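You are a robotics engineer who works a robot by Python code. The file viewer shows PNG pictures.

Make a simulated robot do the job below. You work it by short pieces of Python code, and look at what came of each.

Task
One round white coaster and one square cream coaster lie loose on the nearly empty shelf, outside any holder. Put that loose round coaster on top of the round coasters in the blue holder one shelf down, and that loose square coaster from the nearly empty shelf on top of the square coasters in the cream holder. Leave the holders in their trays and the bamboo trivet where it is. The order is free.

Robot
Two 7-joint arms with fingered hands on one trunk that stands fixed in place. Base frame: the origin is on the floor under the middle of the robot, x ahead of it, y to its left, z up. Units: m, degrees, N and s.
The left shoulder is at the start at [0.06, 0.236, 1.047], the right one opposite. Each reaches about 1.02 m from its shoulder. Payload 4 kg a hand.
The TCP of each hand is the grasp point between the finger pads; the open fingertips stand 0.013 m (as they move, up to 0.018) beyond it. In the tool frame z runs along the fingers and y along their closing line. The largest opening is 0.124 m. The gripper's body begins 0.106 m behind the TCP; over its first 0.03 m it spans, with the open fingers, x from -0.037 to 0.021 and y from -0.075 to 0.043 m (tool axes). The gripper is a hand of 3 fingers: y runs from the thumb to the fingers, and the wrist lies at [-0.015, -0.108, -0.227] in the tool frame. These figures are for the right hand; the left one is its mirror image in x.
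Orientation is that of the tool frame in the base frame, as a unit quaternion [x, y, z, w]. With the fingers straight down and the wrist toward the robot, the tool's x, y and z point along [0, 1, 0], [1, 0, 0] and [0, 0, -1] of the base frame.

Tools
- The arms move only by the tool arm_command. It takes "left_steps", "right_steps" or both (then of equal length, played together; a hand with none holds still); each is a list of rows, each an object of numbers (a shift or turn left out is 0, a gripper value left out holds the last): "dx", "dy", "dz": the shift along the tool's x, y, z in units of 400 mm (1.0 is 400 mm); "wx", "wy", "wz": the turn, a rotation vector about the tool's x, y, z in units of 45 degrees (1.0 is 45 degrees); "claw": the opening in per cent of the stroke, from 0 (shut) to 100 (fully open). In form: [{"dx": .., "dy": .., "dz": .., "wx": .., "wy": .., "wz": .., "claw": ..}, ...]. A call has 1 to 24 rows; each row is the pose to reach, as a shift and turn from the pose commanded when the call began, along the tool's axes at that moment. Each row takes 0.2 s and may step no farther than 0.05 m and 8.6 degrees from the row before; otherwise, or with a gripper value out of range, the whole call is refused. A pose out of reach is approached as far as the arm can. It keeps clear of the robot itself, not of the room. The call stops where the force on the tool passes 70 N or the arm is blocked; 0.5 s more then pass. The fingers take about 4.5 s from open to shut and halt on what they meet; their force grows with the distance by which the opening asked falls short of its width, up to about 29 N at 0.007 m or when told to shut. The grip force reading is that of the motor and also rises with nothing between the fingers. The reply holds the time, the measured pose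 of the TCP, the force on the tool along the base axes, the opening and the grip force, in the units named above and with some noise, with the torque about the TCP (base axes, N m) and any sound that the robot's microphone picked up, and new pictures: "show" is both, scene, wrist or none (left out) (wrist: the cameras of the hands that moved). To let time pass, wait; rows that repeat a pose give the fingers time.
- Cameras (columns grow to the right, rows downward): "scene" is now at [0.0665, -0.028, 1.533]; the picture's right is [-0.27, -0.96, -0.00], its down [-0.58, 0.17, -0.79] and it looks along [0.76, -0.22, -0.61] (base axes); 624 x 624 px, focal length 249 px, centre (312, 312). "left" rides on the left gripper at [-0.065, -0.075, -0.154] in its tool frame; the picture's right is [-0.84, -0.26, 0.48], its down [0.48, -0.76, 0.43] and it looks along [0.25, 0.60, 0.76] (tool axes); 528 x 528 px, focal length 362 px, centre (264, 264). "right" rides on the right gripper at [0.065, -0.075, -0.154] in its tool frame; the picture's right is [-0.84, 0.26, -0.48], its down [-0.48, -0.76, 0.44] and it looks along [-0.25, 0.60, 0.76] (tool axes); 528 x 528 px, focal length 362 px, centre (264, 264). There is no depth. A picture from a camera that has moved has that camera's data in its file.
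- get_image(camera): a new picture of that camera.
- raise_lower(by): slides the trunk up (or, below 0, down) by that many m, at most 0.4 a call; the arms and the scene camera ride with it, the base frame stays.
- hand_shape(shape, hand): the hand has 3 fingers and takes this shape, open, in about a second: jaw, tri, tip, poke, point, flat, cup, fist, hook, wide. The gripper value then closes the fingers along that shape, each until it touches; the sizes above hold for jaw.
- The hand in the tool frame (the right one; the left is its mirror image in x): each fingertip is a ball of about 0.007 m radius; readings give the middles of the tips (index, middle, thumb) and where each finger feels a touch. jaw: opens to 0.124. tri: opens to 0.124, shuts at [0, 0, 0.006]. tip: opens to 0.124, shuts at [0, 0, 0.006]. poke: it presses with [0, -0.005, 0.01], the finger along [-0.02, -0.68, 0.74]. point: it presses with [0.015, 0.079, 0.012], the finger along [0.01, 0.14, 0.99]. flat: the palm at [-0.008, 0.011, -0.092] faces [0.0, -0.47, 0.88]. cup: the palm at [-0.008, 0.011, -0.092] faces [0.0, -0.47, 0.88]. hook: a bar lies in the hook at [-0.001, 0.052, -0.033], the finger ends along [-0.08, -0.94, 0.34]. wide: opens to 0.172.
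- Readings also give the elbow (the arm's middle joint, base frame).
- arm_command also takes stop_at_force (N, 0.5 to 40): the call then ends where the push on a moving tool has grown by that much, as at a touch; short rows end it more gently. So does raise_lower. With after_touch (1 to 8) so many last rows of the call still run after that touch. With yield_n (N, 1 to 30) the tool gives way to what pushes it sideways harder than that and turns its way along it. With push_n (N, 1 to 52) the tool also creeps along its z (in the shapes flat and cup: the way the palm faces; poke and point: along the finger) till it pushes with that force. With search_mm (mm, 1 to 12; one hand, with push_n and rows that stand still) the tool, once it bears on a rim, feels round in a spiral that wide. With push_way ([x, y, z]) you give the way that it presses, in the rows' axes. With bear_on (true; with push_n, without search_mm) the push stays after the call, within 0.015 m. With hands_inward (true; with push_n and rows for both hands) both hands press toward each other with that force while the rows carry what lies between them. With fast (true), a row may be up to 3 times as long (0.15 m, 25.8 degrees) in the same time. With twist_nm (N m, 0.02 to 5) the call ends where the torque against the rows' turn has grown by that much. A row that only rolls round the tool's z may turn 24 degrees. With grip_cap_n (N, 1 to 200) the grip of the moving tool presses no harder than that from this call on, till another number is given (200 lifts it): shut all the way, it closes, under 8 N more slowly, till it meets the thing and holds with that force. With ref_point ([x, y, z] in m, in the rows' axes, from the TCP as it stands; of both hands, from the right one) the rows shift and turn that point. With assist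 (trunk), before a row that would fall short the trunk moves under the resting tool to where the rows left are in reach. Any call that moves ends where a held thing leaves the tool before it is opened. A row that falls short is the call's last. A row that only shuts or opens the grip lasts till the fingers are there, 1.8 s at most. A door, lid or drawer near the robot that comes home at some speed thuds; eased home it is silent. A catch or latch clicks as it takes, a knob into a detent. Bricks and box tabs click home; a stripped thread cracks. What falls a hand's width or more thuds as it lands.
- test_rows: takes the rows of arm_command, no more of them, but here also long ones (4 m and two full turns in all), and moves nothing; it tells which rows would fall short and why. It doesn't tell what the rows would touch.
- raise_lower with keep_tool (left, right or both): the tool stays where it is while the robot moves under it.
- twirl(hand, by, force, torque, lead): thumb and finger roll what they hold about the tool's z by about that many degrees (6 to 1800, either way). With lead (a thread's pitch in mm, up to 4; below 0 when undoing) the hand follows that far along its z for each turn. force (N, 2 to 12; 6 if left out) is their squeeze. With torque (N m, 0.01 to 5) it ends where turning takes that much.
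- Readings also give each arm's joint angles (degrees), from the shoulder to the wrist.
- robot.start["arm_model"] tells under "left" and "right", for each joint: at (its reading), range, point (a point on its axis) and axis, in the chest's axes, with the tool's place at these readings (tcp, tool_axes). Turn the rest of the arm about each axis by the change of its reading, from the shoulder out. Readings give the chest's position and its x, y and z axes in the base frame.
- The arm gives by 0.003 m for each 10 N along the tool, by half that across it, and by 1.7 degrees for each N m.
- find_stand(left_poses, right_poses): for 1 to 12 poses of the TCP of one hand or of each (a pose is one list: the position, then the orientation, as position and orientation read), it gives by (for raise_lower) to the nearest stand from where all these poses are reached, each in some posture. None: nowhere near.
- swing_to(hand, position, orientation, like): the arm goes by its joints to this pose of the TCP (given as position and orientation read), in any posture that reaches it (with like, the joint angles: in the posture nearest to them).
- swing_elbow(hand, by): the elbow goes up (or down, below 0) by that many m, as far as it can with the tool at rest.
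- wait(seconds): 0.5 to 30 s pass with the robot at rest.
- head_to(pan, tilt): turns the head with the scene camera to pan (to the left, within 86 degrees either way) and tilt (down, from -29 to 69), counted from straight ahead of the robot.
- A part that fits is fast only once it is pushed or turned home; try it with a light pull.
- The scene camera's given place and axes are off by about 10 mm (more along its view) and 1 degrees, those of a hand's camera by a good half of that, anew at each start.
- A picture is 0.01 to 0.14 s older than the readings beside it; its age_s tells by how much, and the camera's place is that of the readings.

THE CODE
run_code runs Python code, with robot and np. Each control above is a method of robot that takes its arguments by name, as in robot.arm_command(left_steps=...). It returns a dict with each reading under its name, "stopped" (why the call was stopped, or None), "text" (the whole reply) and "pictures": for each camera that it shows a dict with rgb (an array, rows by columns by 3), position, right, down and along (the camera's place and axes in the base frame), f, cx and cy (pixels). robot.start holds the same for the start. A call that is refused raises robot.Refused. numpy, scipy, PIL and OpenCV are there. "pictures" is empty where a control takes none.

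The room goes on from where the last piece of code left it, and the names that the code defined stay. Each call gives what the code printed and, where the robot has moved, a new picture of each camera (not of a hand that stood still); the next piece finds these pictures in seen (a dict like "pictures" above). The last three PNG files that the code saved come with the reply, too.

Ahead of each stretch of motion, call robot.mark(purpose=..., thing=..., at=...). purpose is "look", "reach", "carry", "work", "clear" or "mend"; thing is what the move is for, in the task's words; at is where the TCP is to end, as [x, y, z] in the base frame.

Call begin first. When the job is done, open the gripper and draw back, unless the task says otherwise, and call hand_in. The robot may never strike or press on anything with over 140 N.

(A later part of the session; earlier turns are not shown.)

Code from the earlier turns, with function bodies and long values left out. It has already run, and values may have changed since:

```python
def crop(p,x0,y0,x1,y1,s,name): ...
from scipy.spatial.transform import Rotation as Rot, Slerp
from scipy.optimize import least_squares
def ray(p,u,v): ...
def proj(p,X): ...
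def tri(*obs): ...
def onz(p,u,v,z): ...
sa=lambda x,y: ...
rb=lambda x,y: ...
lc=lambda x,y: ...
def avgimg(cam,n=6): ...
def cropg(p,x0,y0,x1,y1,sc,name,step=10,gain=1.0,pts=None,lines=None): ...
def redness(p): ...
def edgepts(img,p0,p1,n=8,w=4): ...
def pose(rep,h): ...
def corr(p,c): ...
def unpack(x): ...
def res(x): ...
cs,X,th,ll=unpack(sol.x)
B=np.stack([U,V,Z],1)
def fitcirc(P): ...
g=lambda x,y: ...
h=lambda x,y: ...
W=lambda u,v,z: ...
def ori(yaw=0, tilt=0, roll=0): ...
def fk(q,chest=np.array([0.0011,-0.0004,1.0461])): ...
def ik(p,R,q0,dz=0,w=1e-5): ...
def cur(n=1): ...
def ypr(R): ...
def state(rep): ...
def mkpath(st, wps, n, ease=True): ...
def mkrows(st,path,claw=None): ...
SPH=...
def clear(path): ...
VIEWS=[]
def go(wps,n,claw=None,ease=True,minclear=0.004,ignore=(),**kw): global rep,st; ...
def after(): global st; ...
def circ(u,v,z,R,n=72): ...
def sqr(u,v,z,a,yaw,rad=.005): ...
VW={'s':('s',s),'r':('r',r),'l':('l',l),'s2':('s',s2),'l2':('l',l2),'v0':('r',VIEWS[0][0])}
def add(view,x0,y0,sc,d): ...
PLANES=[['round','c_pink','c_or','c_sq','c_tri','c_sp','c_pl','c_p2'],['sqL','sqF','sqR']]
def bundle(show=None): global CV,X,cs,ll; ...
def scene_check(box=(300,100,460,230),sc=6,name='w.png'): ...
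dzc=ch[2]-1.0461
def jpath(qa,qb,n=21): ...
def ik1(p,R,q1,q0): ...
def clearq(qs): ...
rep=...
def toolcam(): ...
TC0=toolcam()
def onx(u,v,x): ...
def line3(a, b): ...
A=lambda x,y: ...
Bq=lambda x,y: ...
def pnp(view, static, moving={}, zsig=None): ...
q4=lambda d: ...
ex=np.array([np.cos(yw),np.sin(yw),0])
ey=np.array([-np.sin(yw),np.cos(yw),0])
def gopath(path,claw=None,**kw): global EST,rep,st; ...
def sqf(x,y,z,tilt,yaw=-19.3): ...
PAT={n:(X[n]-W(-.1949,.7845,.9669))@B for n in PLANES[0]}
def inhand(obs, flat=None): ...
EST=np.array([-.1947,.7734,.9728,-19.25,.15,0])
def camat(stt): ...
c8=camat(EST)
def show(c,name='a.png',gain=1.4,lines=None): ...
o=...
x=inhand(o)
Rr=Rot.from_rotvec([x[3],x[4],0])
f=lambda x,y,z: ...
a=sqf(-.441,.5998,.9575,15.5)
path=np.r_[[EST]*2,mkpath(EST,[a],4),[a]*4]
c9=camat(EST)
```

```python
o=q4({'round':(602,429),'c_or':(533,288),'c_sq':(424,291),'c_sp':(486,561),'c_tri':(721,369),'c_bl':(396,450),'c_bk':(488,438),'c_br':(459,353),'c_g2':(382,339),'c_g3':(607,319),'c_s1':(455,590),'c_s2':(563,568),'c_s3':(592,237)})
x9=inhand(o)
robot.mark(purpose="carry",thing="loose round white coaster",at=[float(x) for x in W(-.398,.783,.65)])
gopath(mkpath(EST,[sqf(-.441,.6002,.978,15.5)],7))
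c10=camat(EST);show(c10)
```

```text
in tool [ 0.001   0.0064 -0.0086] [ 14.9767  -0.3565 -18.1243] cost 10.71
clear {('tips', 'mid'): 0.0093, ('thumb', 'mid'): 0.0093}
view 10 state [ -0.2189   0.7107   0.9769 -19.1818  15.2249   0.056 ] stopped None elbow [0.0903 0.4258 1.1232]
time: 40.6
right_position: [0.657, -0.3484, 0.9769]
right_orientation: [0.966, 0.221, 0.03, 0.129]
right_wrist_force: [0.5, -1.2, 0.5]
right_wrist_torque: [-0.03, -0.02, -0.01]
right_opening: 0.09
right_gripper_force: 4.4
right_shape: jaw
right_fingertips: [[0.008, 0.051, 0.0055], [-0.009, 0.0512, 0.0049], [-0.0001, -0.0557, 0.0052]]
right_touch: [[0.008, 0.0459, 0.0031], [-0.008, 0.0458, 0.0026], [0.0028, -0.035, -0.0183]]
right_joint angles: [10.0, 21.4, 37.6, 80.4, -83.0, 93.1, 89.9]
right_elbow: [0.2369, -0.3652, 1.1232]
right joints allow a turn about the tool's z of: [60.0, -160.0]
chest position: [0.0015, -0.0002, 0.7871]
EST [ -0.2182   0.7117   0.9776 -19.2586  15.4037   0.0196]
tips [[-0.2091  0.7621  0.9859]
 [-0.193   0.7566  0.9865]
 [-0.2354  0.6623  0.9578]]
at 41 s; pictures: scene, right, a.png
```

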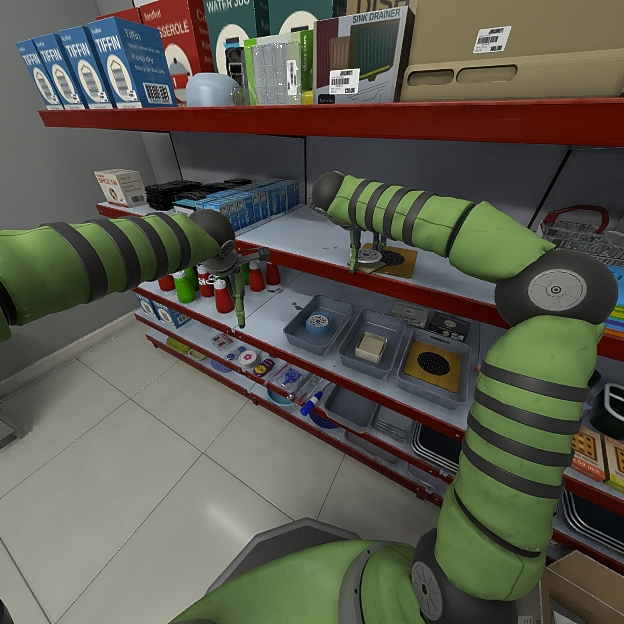

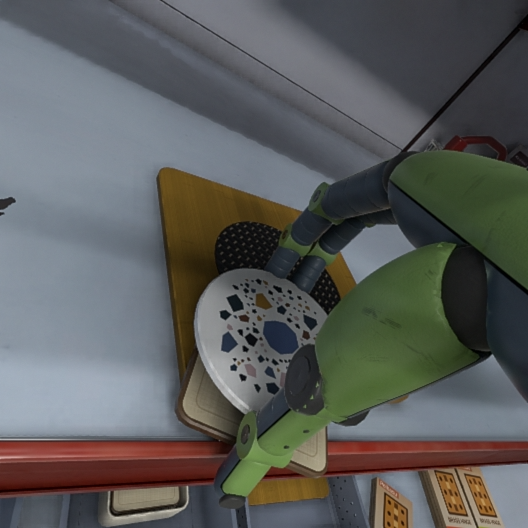

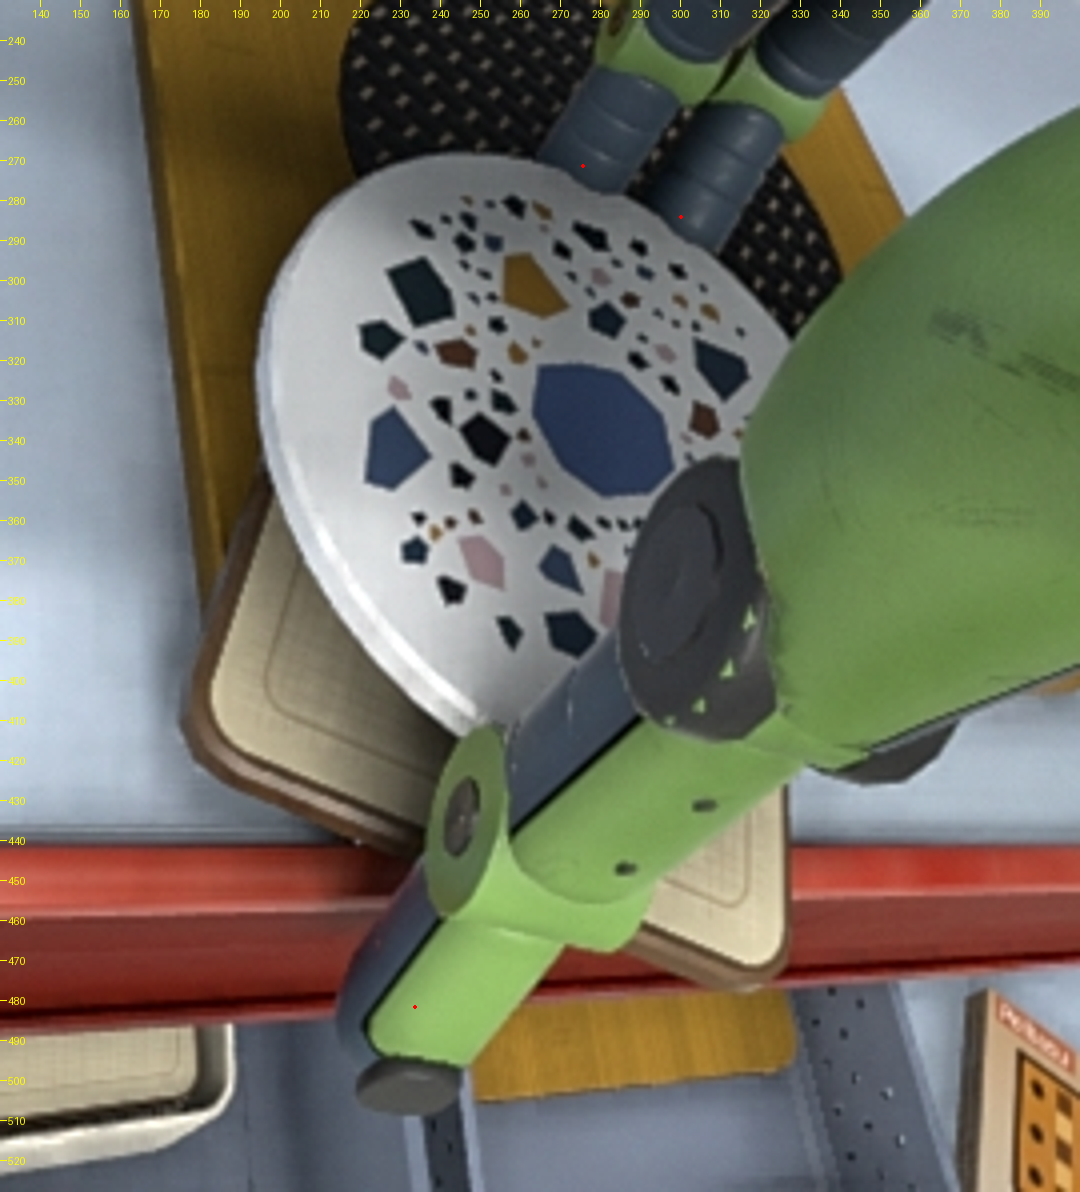

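```python
BOX={'top':(.642,1.2,1.2545,1.6),'mid':(.673,1.2,.900,.953),'low':(.592,1.2,.535,.59)}
print('tray corner',tri((CV['s'],287.3,374.5),(CV['s2'],283.3,330.5),(CV['l'],442,306),(CV['l2'],417.5,233))[0]@B)
Lp,LR=pose(rep,'left')
LS=[(Lp+LR.apply(o),rad) for o,rad in [([-.065,-.078,-.162],.022),([-.03,-.075,-.16],.015),([.015,-.108,-.227],.042),([.015,-.072,-.179],.043),([0,0,-.11],.03),([0,.075,-.04],.02),([0,.069,.005],.018),([0,-.069,0],.012),([0,-.045,-.07],.018)]]
def clearL(path):
    m=1;q=np.array(rep['right_joint angles'])
    qs=[]
    for a in path:
        p=W(*a[:3]);R=ori(*a[3:]);q,e,pts=ik(p,R,q,dzc,w=1e-4);qs.append(q)
        Sx=[(p+R.apply(o),rad) for o,rad in SPH.values()]+[(pts[3]+(pts[5]-pts[3])*t,.05) for t in np.linspace(0,1,8)]
        m=min([m]+[np.linalg.norm(c-d)-r1-r2 for c,r1 in Sx for d,r2 in LS])
    print('left clearance',round(m,3),'q1',np.round(np.array(qs)[:,0]),'q2',np.round(np.array(qs)[:,1]))
path=mkpath(EST,[(-.208,.655,1.0,-19,12),(-.195,.588,.98,-19,9),(-.19,.572,.90,-19,8),(-.2,.572,.79,-15,10),(-.24,.605,.727,-8,14),(-.30,.68,.712,0,15)],24)
print(clear(path));clearL(path)
print(np.linalg.norm(np.diff(path[:,:3],axis=0),axis=1).max())
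print(robot.test_rows(right_steps=mkrows(EST,np.r_[path[2:],[[-.385,.765,.675,0,14,0],[-.398,.777,.64,0,8,0]]]))['text'])
```

```text
tray corner [-0.473   0.6425  0.6454]
{('tips', 'mid'): 0.0263, ('thumb', 'mid'): 0.0109, ('pip', 'mid'): 0.0311}
left clearance 0.045 q1 [10. 10.  9.  9.  9.  9.  9. 10. 11. 11. 12. 12. 13. 13. 13. 12. 12. 12.
 12. 12. 13. 13. 13. 13.] q2 [21. 21. 19. 18. 15. 13. 11. 10.  9.  9. 10. 11. 13. 14. 16. 19. 23. 25.
 27. 29. 31. 33. 33. 34.]
0.02993960302645863
every row is in reach
right fingertips at the last pose, as now bent (base frame): [[0.873, -0.302, 0.641], [0.861, -0.314, 0.641], [0.793, -0.232, 0.626]]
at 41 s; pictures: scene
```

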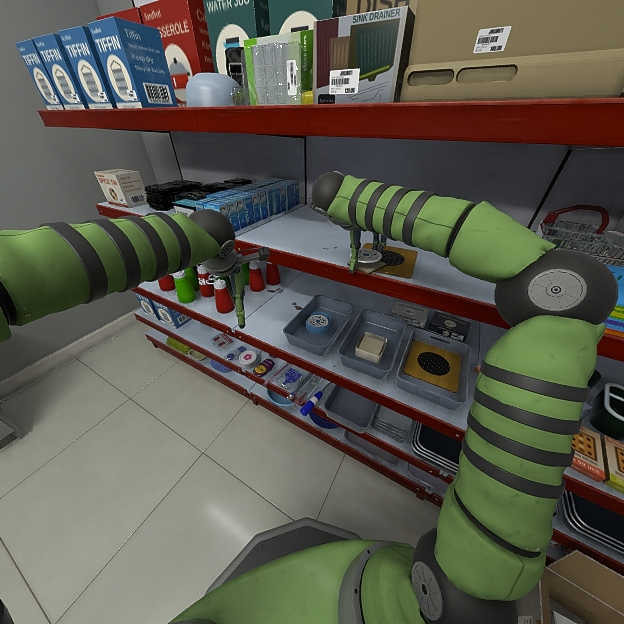

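```python
path=mkpath(EST,[(-.21,.655,1.002,-19,12),(-.195,.582,.988,-19,9),(-.19,.563,.90,-19,8),(-.2,.568,.79,-15,10),(-.24,.605,.727,-8,14),(-.30,.68,.712,0,15)],24)
clearL(path)
robot.mark(purpose="carry",thing="loose round white coaster",at=[float(x) for x in W(-.397,.778,.642)])
gopath(path)
c11=camat(EST)
cropg(c11,60,60,260,260,6,'a.png',gain=1.6,pts=[proj(c11,X['blue'])])
```

```text
left clearance 0.044 q1 [10. 10.  9.  9.  9.  9.  9.  9. 10. 11. 11. 12. 12. 12. 12. 12. 12. 12.
 12. 12. 13. 13. 13. 13.] q2 [21. 21. 20. 18. 16. 13. 11. 10.  9.  9.  9. 10. 12. 14. 16. 19. 22. 25.
 27. 29. 31. 33. 33. 34.]
clear {('tips', 'mid'): 0.0263, ('thumb', 'mid'): 0.0109, ('pip', 'mid'): 0.0395}
view 11 state [-0.2981  0.6809  0.7107 -0.0729 15.2196 -0.1913] stopped None elbow [0.0488 0.482  1.0653]
time: 45.9
right_position: [0.692, -0.2713, 0.7107]
right_orientation: [0.916, 0.378, 0.049, 0.123]
right_wrist_force: [-0.6, -0.1, -0.4]
right_wrist_torque: [0.01, -0.01, 0.0]
right_opening: 0.0901
right_gripper_force: 5.1
right_shape: jaw
right_fingertips: [[0.008, 0.051, 0.0055], [-0.009, 0.0512, 0.0049], [-0.0002, -0.0571, 0.0052]]
right_touch: [[0.0079, 0.0463, 0.0043], [-0.0076, 0.0463, 0.0024], [0.0029, -0.0356, -0.0175]]
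right_joint angles: [13.7, 33.8, 33.2, 106.6, -100.8, 71.5, 114.6]
right_elbow: [0.306, -0.3756, 1.0653]
right joints allow a turn about the tool's z of: [90.0, -60.0]
chest position: [0.0017, -0.0002, 0.7868]
EST [-0.2993  0.6803  0.7115 -0.0255 15.0769 -0.067 ]
at 46 s; pictures: scene, right, a.png
```

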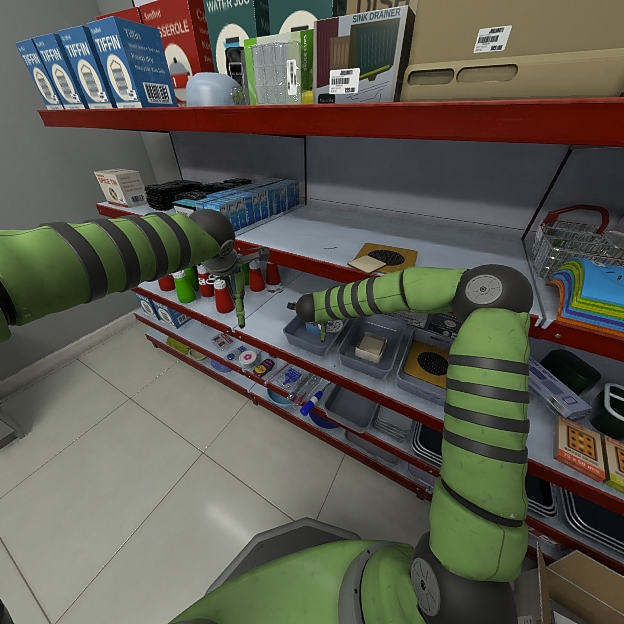

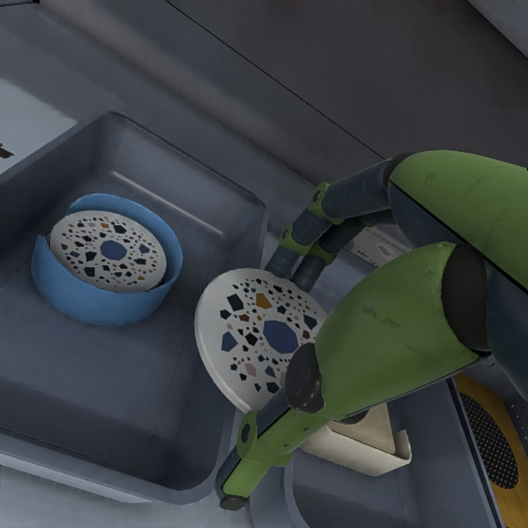

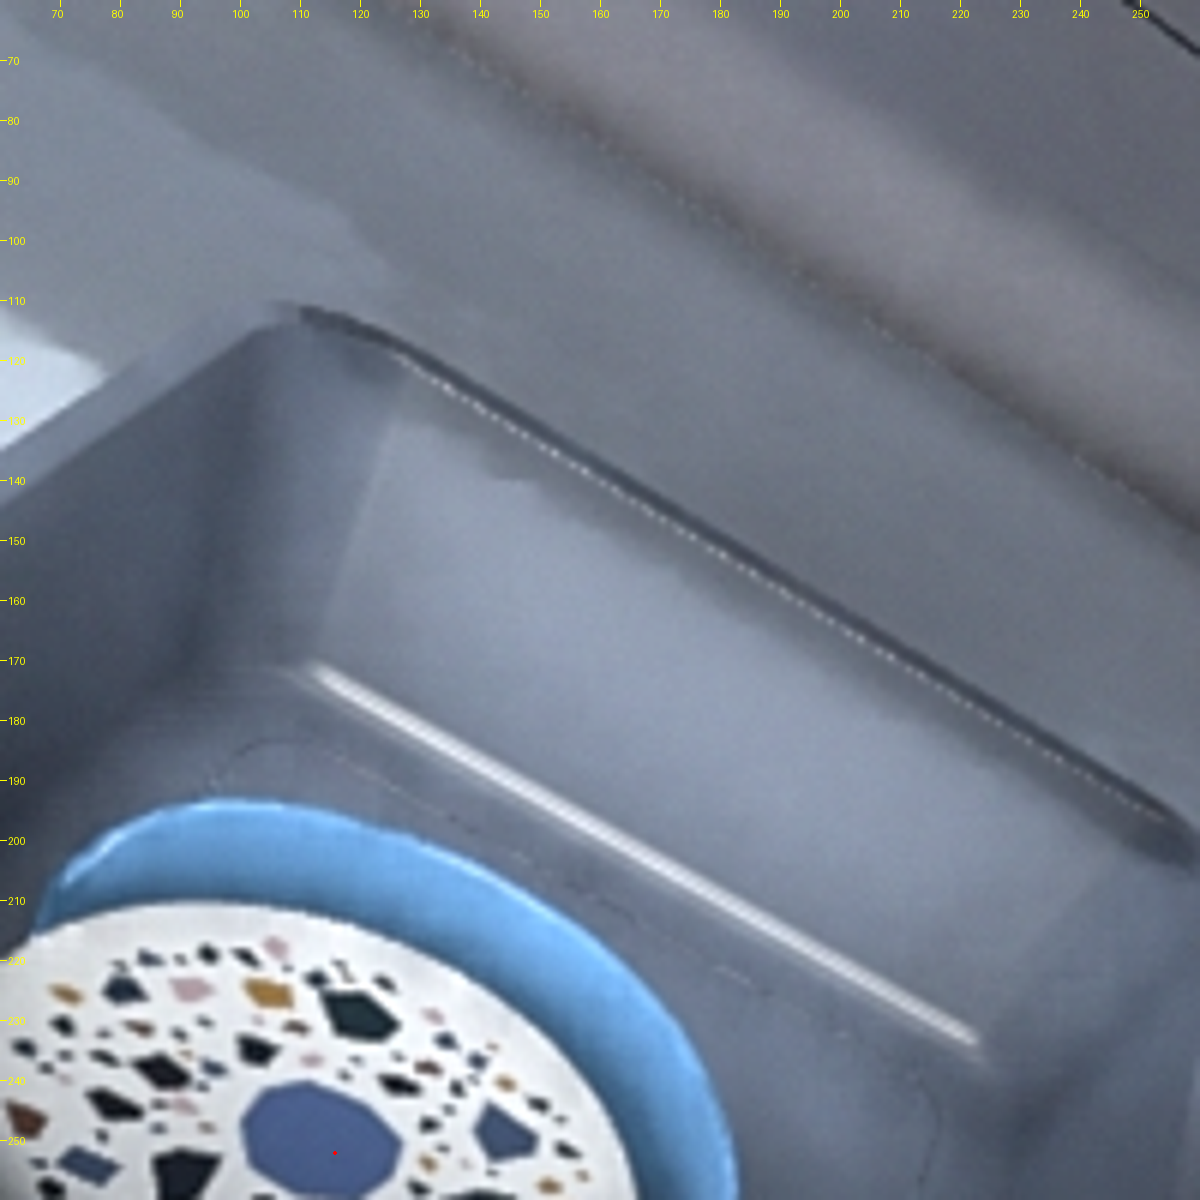

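```python
cropg(c11,20,180,195,335,7,'a.png',gain=1.7)
cropg(c11,290,385,425,490,8,'b.png',gain=1.7)
cropg(CV['r'],92,150,152,210,14,'c.png',gain=1.7)
```

```text
at 46 s; pictures: a.png, b.png, c.png
```

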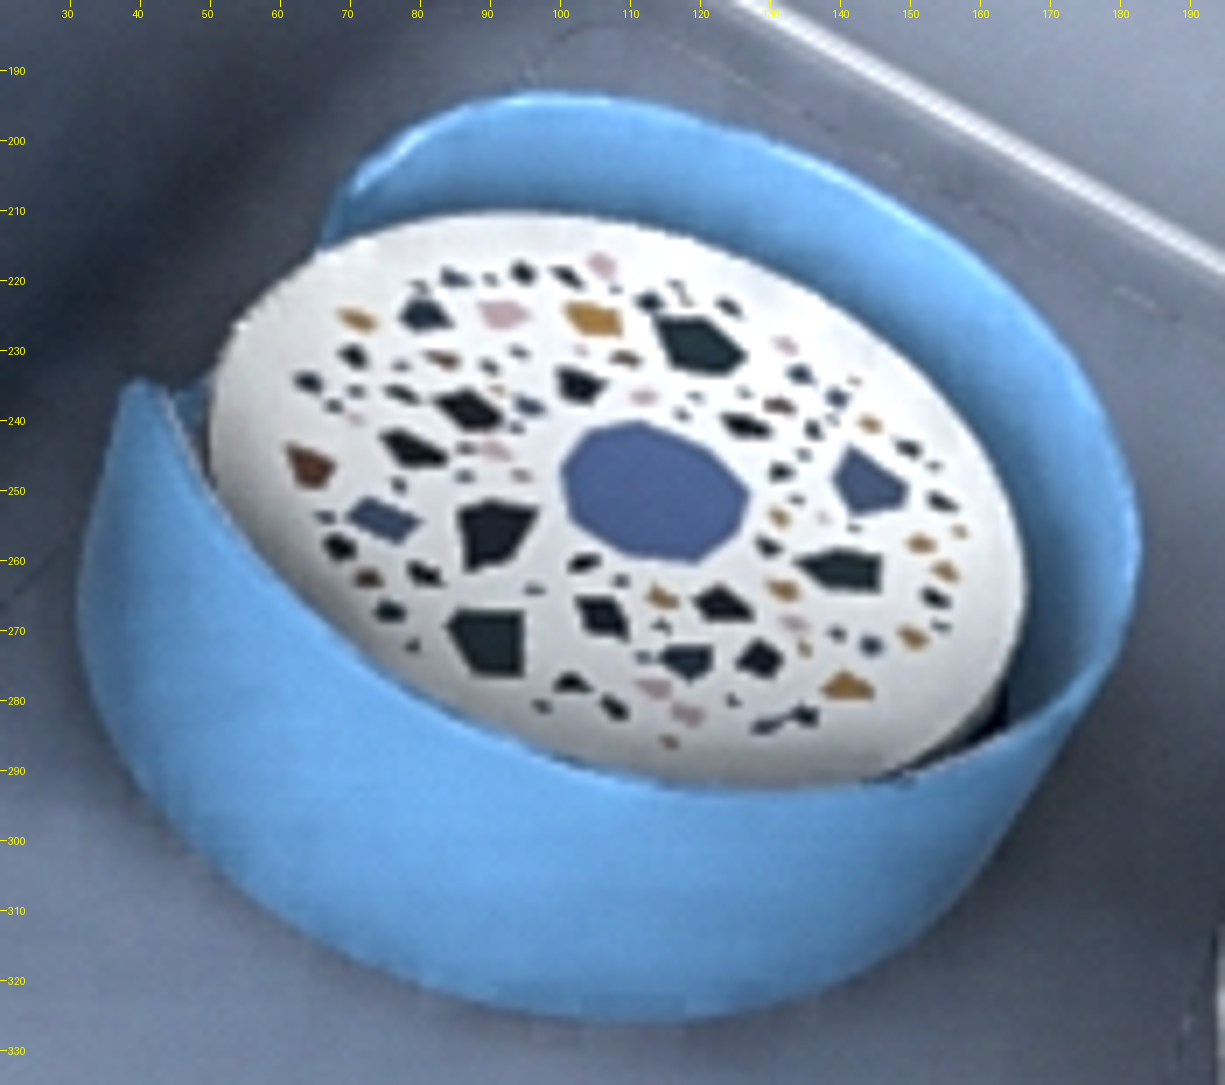

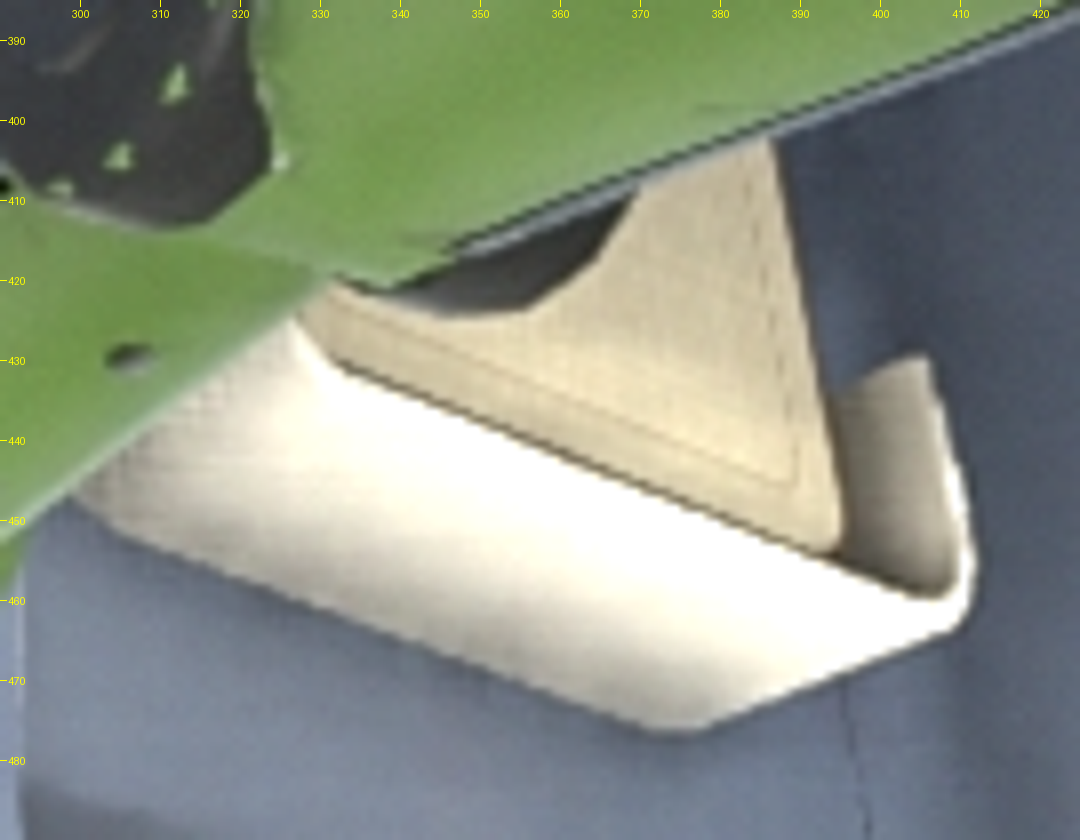

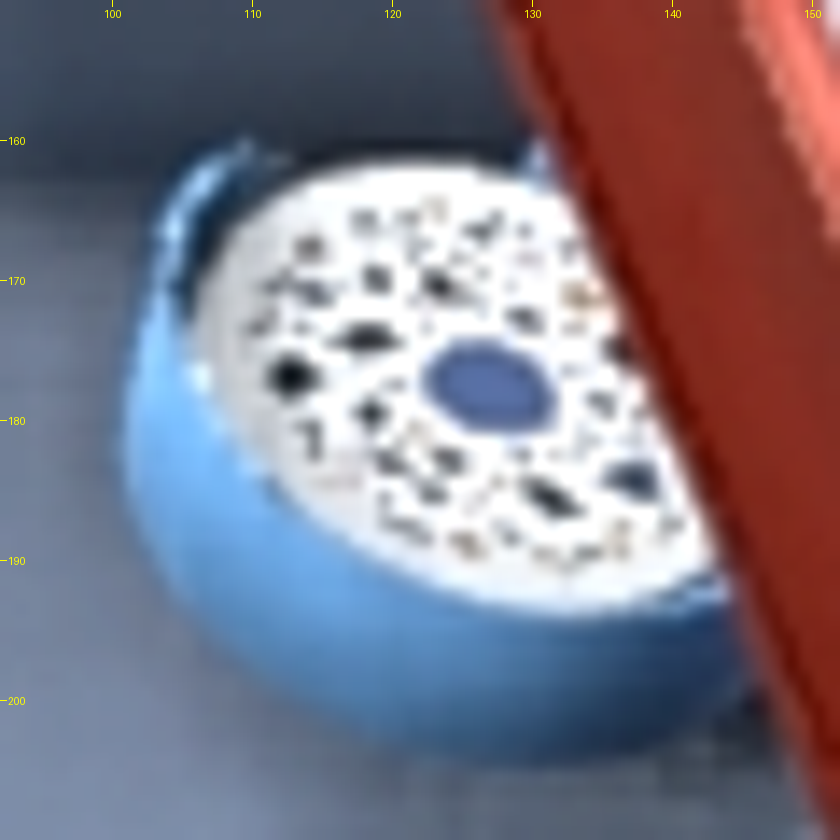

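```python
VW['v11']=('r',VIEWS[11][0])
add('v11',20,180,7,{'blue':(654,493),'b_or':(594,319),'b_g':(699,345),'b_bl':(867,484),'b_g2':(844,570),'b_k':(492,531),'b_g3':(492,640),'b_br':(312,467),'b_o2':(848,688)})
add('l2',440,100,9,{'b_or':(557,397),'b_g':(652,372),'b_k':(545,599),'b_g3':(573,676),'b_br':(394,615)})
add('r',92,150,14,{'b_bl':(635,481),'b_g2':(549,498),'b_k':(366,339),'b_g3':(291,377),'b_o2':(467,544)})
add('v1',0,280,9,{'b_bl':(130,446),'b_g2':(85,529),'b_o2':(60,637)})
add('l',465,210,12,{'b_or':(429,366),'b_g':(518,351),'b_bl':(698,417),'b_g2':(702,504),'b_k':(416,576),'b_g3':(444,660),'b_br':(275,573)})
PLANES.append(['blue','b_or','b_g','b_bl','b_g2','b_k','b_g3','b_br','b_o2'])
Xold=dict(X)
bundle(show=('round','blue','b_'))
TC=corr(TC0,cs['r'])
zs=X['blue'][2]
A11=lambda x,y:(20+x/7,180+y/7)
stack=[(210,430),(240,322),(340,245),(500,210),(700,236),(850,318),(960,425),(1025,580),(990,710),(930,760)]
far=[(430,123),(560,91),(700,113),(850,180),(980,273),(1080,385),(1138,530),(1118,645)]
near=[(190,455),(270,572),(400,685),(560,760),(760,790),(930,768),(1040,712)]
base=[(78,620),(130,790),(280,935),(450,1000),(650,1022),(830,990),(930,925)]
fc=lambda c,P,z:fitcirc([onz(c,*A11(*q),z)@B for q in P])
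print('stack',fc(CV['v11'],stack,zs-.0007))
for z in (.59,.593):print('base',z,fc(CV['v11'],base,z))
OB=[('v11',A11(*q),1) for q in far]+[('v11',A11(*q),0) for q in near]
Al=lambda x,y:(440+x/9,100+y/9);Av=lambda x,y:(x/9,280+y/9)
OB+=[('l2',Al(*q),1) for q in [(400,280),(500,220),(620,176),(740,158)]]+[('l2',Al(*q),0) for q in [(340,672),(450,725),(600,738),(760,724)]]
OB+=[('v1',Av(*q),1) for q in [(30,135),(180,175),(300,260),(368,420)]]+[('v1',Av(*q),0) for q in [(20,738),(160,683),(265,605)]]
def res(x): return np.r_[[(np.linalg.norm((onz(CV[k],*q,x[2])@B)[:2]-x[:2])-x[3]-o*x[4])/.0005 for k,q,o in OB],(x[4]-.002)/.0005]
so=least_squares(res,[-.398,.783,.632,.048,.002]);print('rim',so.x,np.round(so.fun,1));RIM=so.x
print('in EST frame',onz(camat(EST),*A11(654,493),zs)@B)
```

```text
cost 25.717302434720946 446 -45.082638800191276 {'midtop': array([0.6862, 0.9406]), 'midbot': array([0.6745, 0.9024]), 'lowtop': array([0.5984, 0.5805]), 'toptop': array([0.655 , 1.3044]), 'topbot': array([0.641 , 1.2568])}
s [ 0.0017 -0.0118  0.0026] [-0.0774 -0.0968 -0.4284]
r [-0.0026 -0.0028  0.0011] [0.2401 0.0982 0.6777]
l [-0.0031 -0.0042 -0.0039] [ 0.3012 -0.047   0.5859]
blue [-0.3976  0.7798  0.6246] [('s', [-0.1, 0.1]), ('r', [-0.2, 0.3]), ('l', [0.0, 0.1]), ('s2', [-0.1, 0.0]), ('l2', [-0.1, -0.0]), ('v11', [0.1, -0.1])]
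round [-0.1953  0.7842  0.9675] [('s', [0.1, 0.0]), ('r', [0.1, -0.0]), ('v0', [0.0, 0.1]), ('s2', [0.1, -0.4]), ('v1', [-0.2, -0.1]), ('v2', [0.1, 0.0])]
b_or [-0.414   0.7999  0.6246] [('v11', [0.0, 0.1]), ('l2', [-0.0, -0.0]), ('l', [-0.1, -0.1])]
b_g [-0.4033  0.8043  0.6246] [('v11', [-0.0, 0.1]), ('l2', [0.0, -0.1]), ('l', [-0.0, -0.1])]
b_bl [-0.3789  0.7967  0.6246] [('v11', [-0.0, 0.0]), ('r', [-0.0, -0.2]), ('v1', [0.1, -0.1]), ('l', [0.0, 0.1])]
b_g2 [-0.3761  0.7824  0.6246] [('v11', [-0.0, 0.0]), ('r', [0.1, 0.1]), ('v1', [0.1, 0.0]), ('l', [-0.2, 0.1])]
b_k [-0.4082  0.7641  0.6246] [('v11', [0.1, 0.0]), ('l2', [-0.1, -0.0]), ('r', [-0.1, -0.0]), ('l', [-0.0, -0.0])]
b_g3 [-0.4019  0.751   0.6246] [('v11', [-0.1, -0.1]), ('l2', [0.2, 0.1]), ('r', [0.1, -0.0]), ('l', [0.0, -0.0])]
b_br [-0.4259  0.761   0.6246] [('v11', [-0.2, -0.0]), ('l2', [0.2, -0.1]), ('l', [0.1, 0.0])]
b_o2 [-0.3694  0.7668  0.6246] [('v11', [-0.0, -0.1]), ('r', [-0.2, -0.1]), ('v1', [0.1, 0.0])]
stack (array([-0.398 ,  0.7803]), np.float64(0.04317330364130274), array([-0.0006,  0.0001, -0.    ,  0.0002,  0.0011, -0.0004, -0.001 ,
       -0.0002,  0.0006,  0.0003]))
base 0.59 (array([-0.3979,  0.7855]), np.float64(0.05228425502124559), array([-0.0003,  0.0002,  0.0007, -0.0004, -0.0007,  0.0002,  0.0002]))
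base 0.593 (array([-0.3976,  0.7829]), np.float64(0.05165710854099499), array([-0.0003,  0.0002,  0.0007, -0.0003, -0.0007,  0.0002,  0.0002]))
rim [-0.3973  0.783   0.6336  0.0492  0.0019] [-7.1  1.8  3.3  0.6 -1.1 -0.5  1.1  0.9  0.8  0.   1.   1.1 -0.4 -0.4
  0.1 -1.3 -0.1  1.1  0.9  1.9  1.5 -1.5 -0.5 -0.4  0.4  0.1  0.2 -0.6
 -1.4 -1.4 -0.2]
in EST frame [-0.4008  0.7793  0.6246]
at 46 s; pictures: none, as the robot has not moved
```

```python
def cam2state(c):
    M=np.stack([c['right'],c['down'],c['along']],1)@np.stack([TC['right'],TC['down'],TC['along']],1).T
    R=Rot.from_matrix(M);return np.r_[(c['position']-R.apply(TC['position']))@B,ypr(R)]
print(cam2state(CV['v11']),EST)
EST=.5*(EST+cam2state(CV['v11']))
def clearF(path):
    q=np.array(rep['right_joint angles']);m=1;m2=1
    for a in path:
        q,e,pts=ik(W(*a[:3]),ori(*a[3:]),q,dzc,w=1e-4)
        for t in np.linspace(0,1,30):
            c=(pts[5]+(pts[3]-pts[5])*t)@B;rad=.039+.016*t
            for v0,v1,z0,z1 in BOX.values(): m=min(m,np.hypot(max(v0-c[1],0,c[1]-v1),max(z0-c[2],0,c[2]-z1))-rad)
            m2=min(m2,np.linalg.norm(c-[-.194,.657,.96])-rad)
    print('forearm-shelf',round(m,4),'forearm-square',round(m2,4),'elbow',pts[3]@B,np.round(q))
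path=mkpath(EST,[(-.36,.735,.698,0,13.5),(-.3965,.772,.662,0,11)],13)
clearF(np.r_[path,[[-.3965,.775,.643,0,8,0]]]);clearL(path)
gopath(path)
c12=camat(EST)
show(c12,gain=1.7,lines=[circ(*RIM[:3],.0492),circ(*RIM[:3],.0512)])
```

```text
[-0.2968  0.68    0.7118 -0.1908 15.1748 -0.2614] [-0.2993  0.6803  0.7115 -0.0255 15.0769 -0.067 ]
forearm-shelf 0.0188 forearm-square 0.0446 elbow [-0.0393  0.531   0.9588] [ 11.  55.  32.  73. -98.  67.  97.]
left clearance 0.106 q1 [14. 13. 13. 13. 12. 12. 11. 11. 11. 10. 10. 10. 10.] q2 [34. 35. 36. 38. 40. 42. 44. 46. 49. 51. 52. 53. 53.]
clear {('flange', 'mid'): 0.0201, ('wrist', 'mid'): 0.0218}
view 12 state [-0.3985  0.7731  0.6618 -0.0657 11.3158  0.0444] stopped None elbow [-0.0385  0.5217  0.9769]
time: 48.9
right_position: [0.8282, -0.2657, 0.6618]
right_orientation: [0.92, 0.38, 0.038, 0.091]
right_wrist_force: [0.3, -0.5, -0.7]
right_wrist_torque: [-0.02, 0.01, 0.02]
right_opening: 0.0901
right_gripper_force: 5.1
right_shape: jaw
right_fingertips: [[0.008, 0.051, 0.0055], [-0.009, 0.0512, 0.0049], [-0.0002, -0.0571, 0.0052]]
right_touch: [[0.0075, 0.0462, 0.0046], [-0.0076, 0.0455, 0.0026], [0.0036, -0.0346, -0.0186]]
right_joint angles: [9.7, 53.0, 30.2, 75.3, -99.6, 67.8, 99.1]
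right_elbow: [0.3958, -0.3421, 0.9769]
right joints allow a turn about the tool's z of: [60.0, -130.0]
chest position: [0.0026, -0.0012, 0.7866]
EST [-0.3972  0.7724  0.6619 -0.023  11.1105  0.0155]
tips [[-0.4052  0.8235  0.6664]
 [-0.3882  0.8236  0.667 ]
 [-0.397   0.7174  0.6458]]
at 49 s; pictures: scene, right, a.png
```

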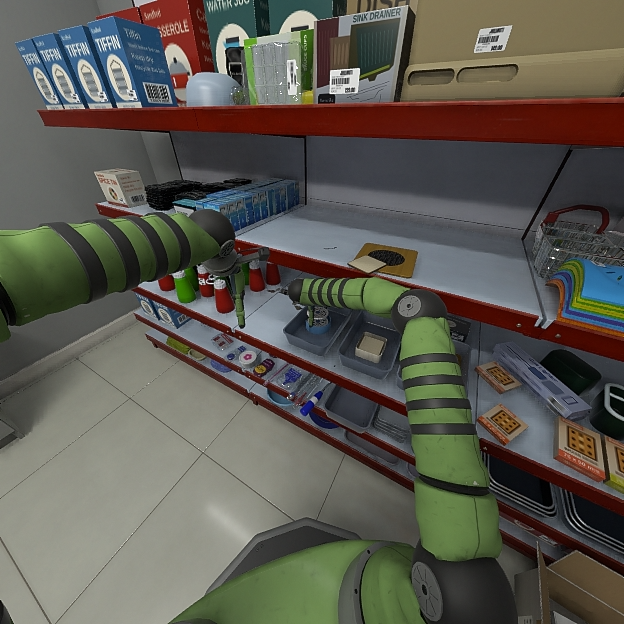

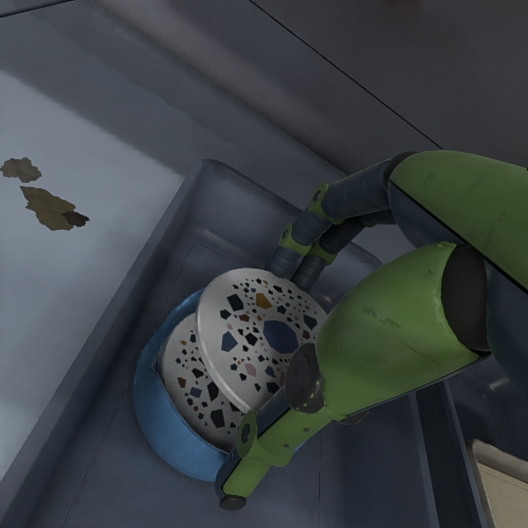

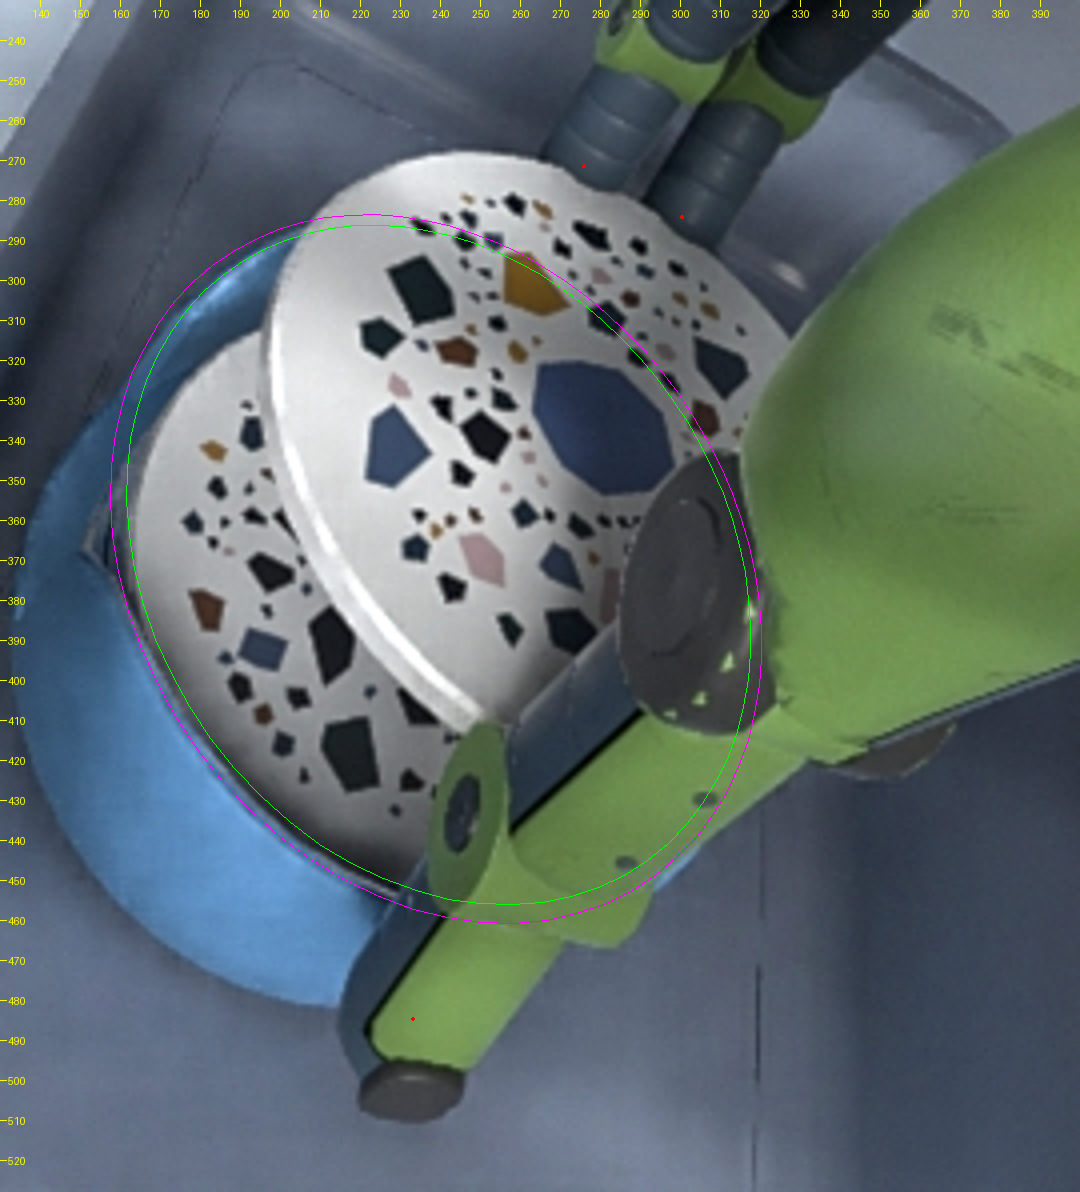

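```python
for i,q in enumerate([(357,319),(425,316),(412,450),(383,521),(353,355),(308,382),(340,547),(368,579),(390,612),(572,683)]): X['bb%d'%i]=onz(CV['v11'],*A11(*q),zs)
def locate(obs,sig=.4):
    def res(x):
        c=camat(x);return np.concatenate([(x-EST)/[.002,.002,.002,.15,.15,.15]]+[(proj(c,X[n])-uv)/sig for n,uv in obs.items()])
    so=least_squares(res,EST,x_scale='jac');print('located',so.x,'cost',round(so.cost,1));return so.x
ob=q4({**{'bb%d'%i:q for i,q in enumerate([(213,450),(252,433),(271,572),(263,649),(218,487),(193,522),(240,688),(263,714),(283,744),(411,781)])},'b_br':(208,609),'b_k':(333,643),'b_g3':(351,753)})
e12=locate(ob);c12=camat(e12)
CV['v12']=c12
Aq=lambda x,y:(130+x/4,230+y/4)
OB=[o for o in OB[1:]]+[('v12',Aq(*q),0) for q in [(135,635),(195,745),(280,830),(390,890)]]+[('v12',Aq(*q),1) for q in [(215,278),(285,226)]]
def res(x): return np.r_[[(np.linalg.norm((onz(CV[k],*q,x[2])@B)[:2]-x[:2])-x[3]-o*x[4])/.0005 for k,q,o in OB],(x[4]-.002)/.0005]
so=least_squares(res,RIM,loss='soft_l1');print('rim',so.x,np.round(so.fun,1));RIM=so.x
o=q4({'round':(602,428),'c_or':(532,287),'c_sq':(422,290),'c_sp':(483,559),'c_tri':(721,368),'c_bl':(394,448),'c_bk':(485,436),'c_br':(457,351),'c_g2':(381,337),'c_g3':(606,317),'c_s1':(452,588),'c_s2':(561,566),'c_s3':(591,236)})
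xh=inhand(o)
cen=xh[:3]+Rot.from_rotvec([xh[3],xh[4],0]).apply([0,0,.0025])
print('coaster centre now',(W(*e12[:3])+ori(*e12[3:]).apply(cen))@B,'offset at tilt 8',ori(0,8).apply(cen)@B)
```

```text
located [-0.3969  0.7728  0.6631 -0.0312 11.1335 -0.001 ] cost 7.9
rim [-0.3977  0.7825  0.634   0.0493  0.0022] [ 0.5  2.3 -0.1 -1.5 -0.7  1.1  0.9 -0.2 -0.7  0.5  0.9 -0.3 -0.1  0.6
 -2.5 -1.1  0.4  0.4  1.   0.9 -1.9 -0.6 -1.   0.3  0.4  0.6 -0.4 -0.9
 -0.6  1.3  0.8 -0.1 -0.7 -4.2  0.6  0.4]
in tool [ 0.0015  0.0061 -0.0091] [ 14.9067  -0.8113 -18.0274] cost 13.68
coaster centre now [-0.3983  0.7768  0.6706] offset at tilt 8 [-0.0015  0.0044  0.0073]
at 49 s; pictures: none, as the robot has not moved
```

```python
EST=e12.copy()
gopath(mkpath(EST,[(-.3963,.7754,.6425,0,8)],8),stop_at_force=1.5)
c13=camat(EST)
show(c13,gain=1.7,lines=[circ(*RIM[:3],.0492),circ(*RIM[:3],.0512)])
sp=scene_check((270,255,370,355),9)
```

```text
clear {('wrist', 'mid'): 0.0196, ('flange', 'mid'): 0.0328, ('thumb', 'low'): 0.0279}
view 13 state [-0.3983  0.7754  0.6396 -0.0332  8.1333 -0.1359] stopped None elbow [-0.0391  0.5337  0.9625]
time: 50.8
right_position: [0.8297, -0.2674, 0.6396]
right_orientation: [0.922, 0.381, 0.026, 0.066]
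right_wrist_force: [-0.5, -0.1, -0.5]
right_wrist_torque: [0.01, -0.01, -0.01]
right_opening: 0.09
right_gripper_force: 5.4
right_shape: jaw
right_fingertips: [[0.008, 0.051, 0.0055], [-0.009, 0.0512, 0.0049], [-0.0002, -0.0571, 0.0052]]
right_touch: [[0.0085, 0.0458, 0.0045], [-0.0082, 0.0464, 0.0031], [0.0031, -0.0351, -0.0177]]
right_joint angles: [11.2, 55.2, 31.7, 73.4, -98.3, 67.3, 97.1]
right_elbow: [0.4047, -0.3501, 0.9625]
right joints allow a turn about the tool's z of: [60.0, -130.0]
chest position: [0.0026, -0.0012, 0.7867]
EST [-0.397   0.7754  0.6415 -0.0116  8.0467 -0.0476]
tips [[-0.405   0.8267  0.6432]
 [-0.388   0.8268  0.6438]
 [-0.3968  0.7196  0.6283]]
wrist [-0.3828  0.6353  0.8519]
at 51 s; pictures: scene, right, a.png, w.png
```

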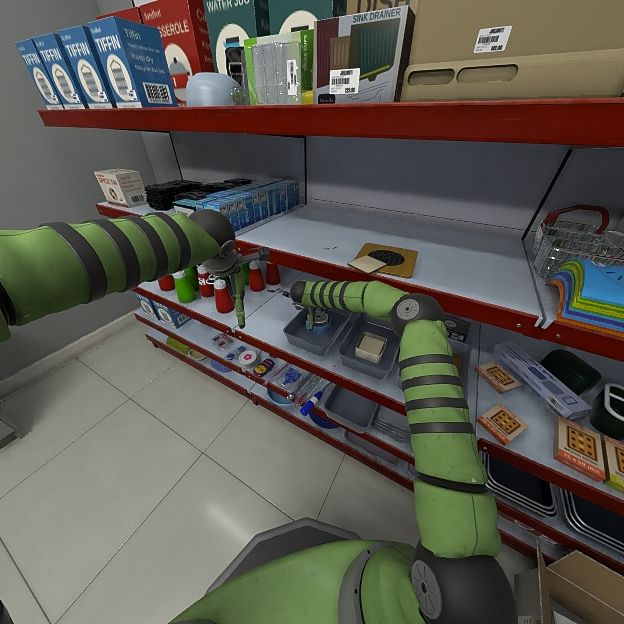

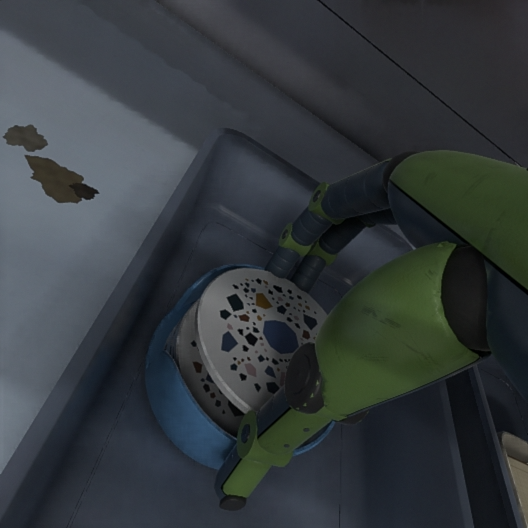

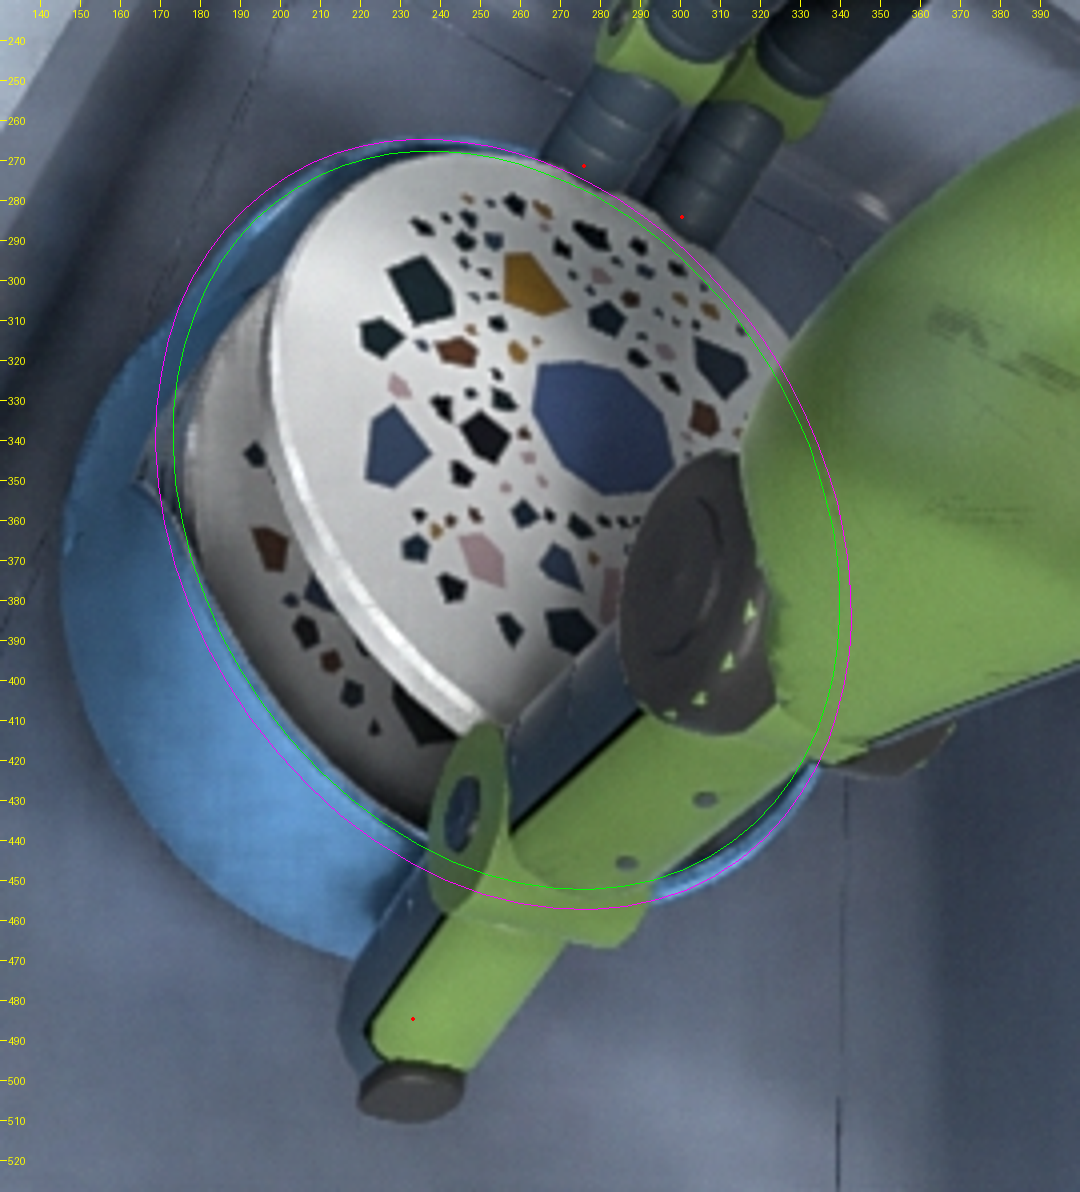

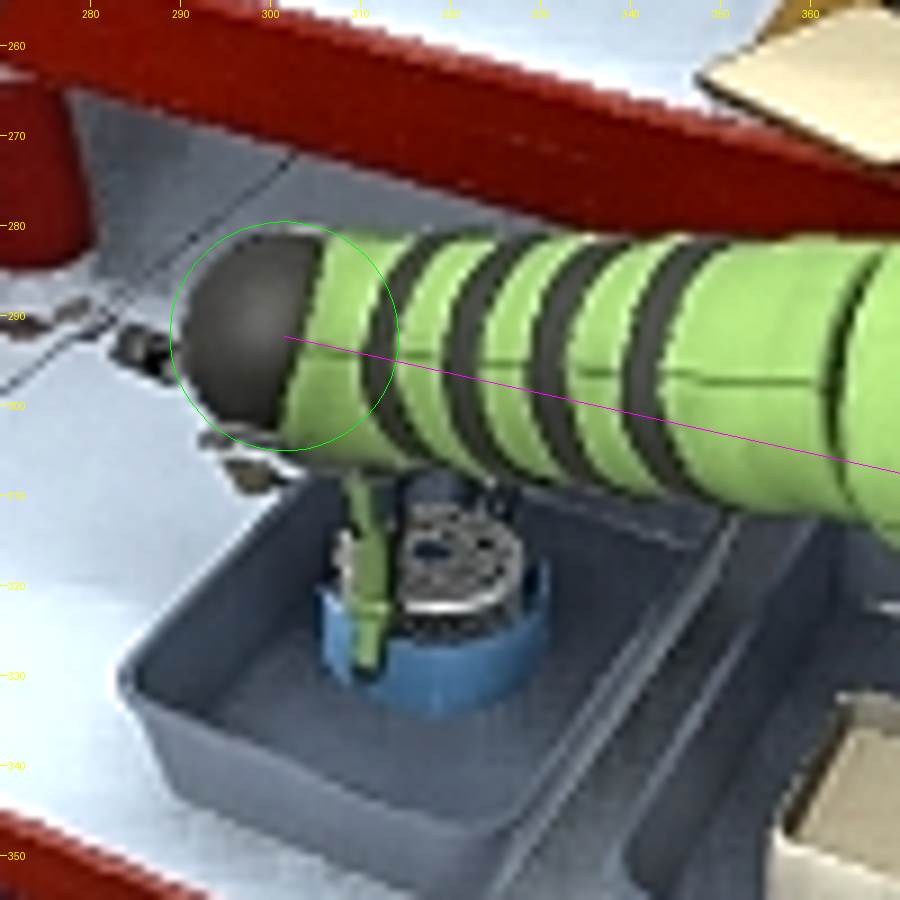

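```python
e13=locate(q4({'bb5':(256,455),'b_br':(271,549),'bb6':(306,631),'bb7':(331,661),'bb8':(352,693)}))
cc=(W(*e13[:3])+ori(*e13[3:]).apply(cen))@B;print(cc,cc[:2]-RIM[:2])
EST=e13.copy()
assert np.linalg.norm(cc[:2]-RIM[:2])<.0035
robot.mark(purpose="clear",thing="loose round white coaster",at=[float(x) for x in W(*EST[:3])])
gopath([EST]*3,claw=83)
c14=camat(EST)
show(c14,gain=1.7,lines=[circ(*RIM[:3],.0492),circ(*RIM[:3],.0512)])
```

```text
located [-0.3971  0.7739  0.6422  0.0008  8.0403 -0.0433] cost 1.1
[-0.3986  0.7784  0.6496] [-0.0009 -0.0041]
Traceback (most recent call last):
  File "code48", line 5, in <module>
    assert np.linalg.norm(cc[:2]-RIM[:2])<.0035
           ^^^^^^^^^^^^^^^^^^^^^^^^^^^^^^^^^^^^
AssertionError
at 51 s; pictures: none, as the robot has not moved
```

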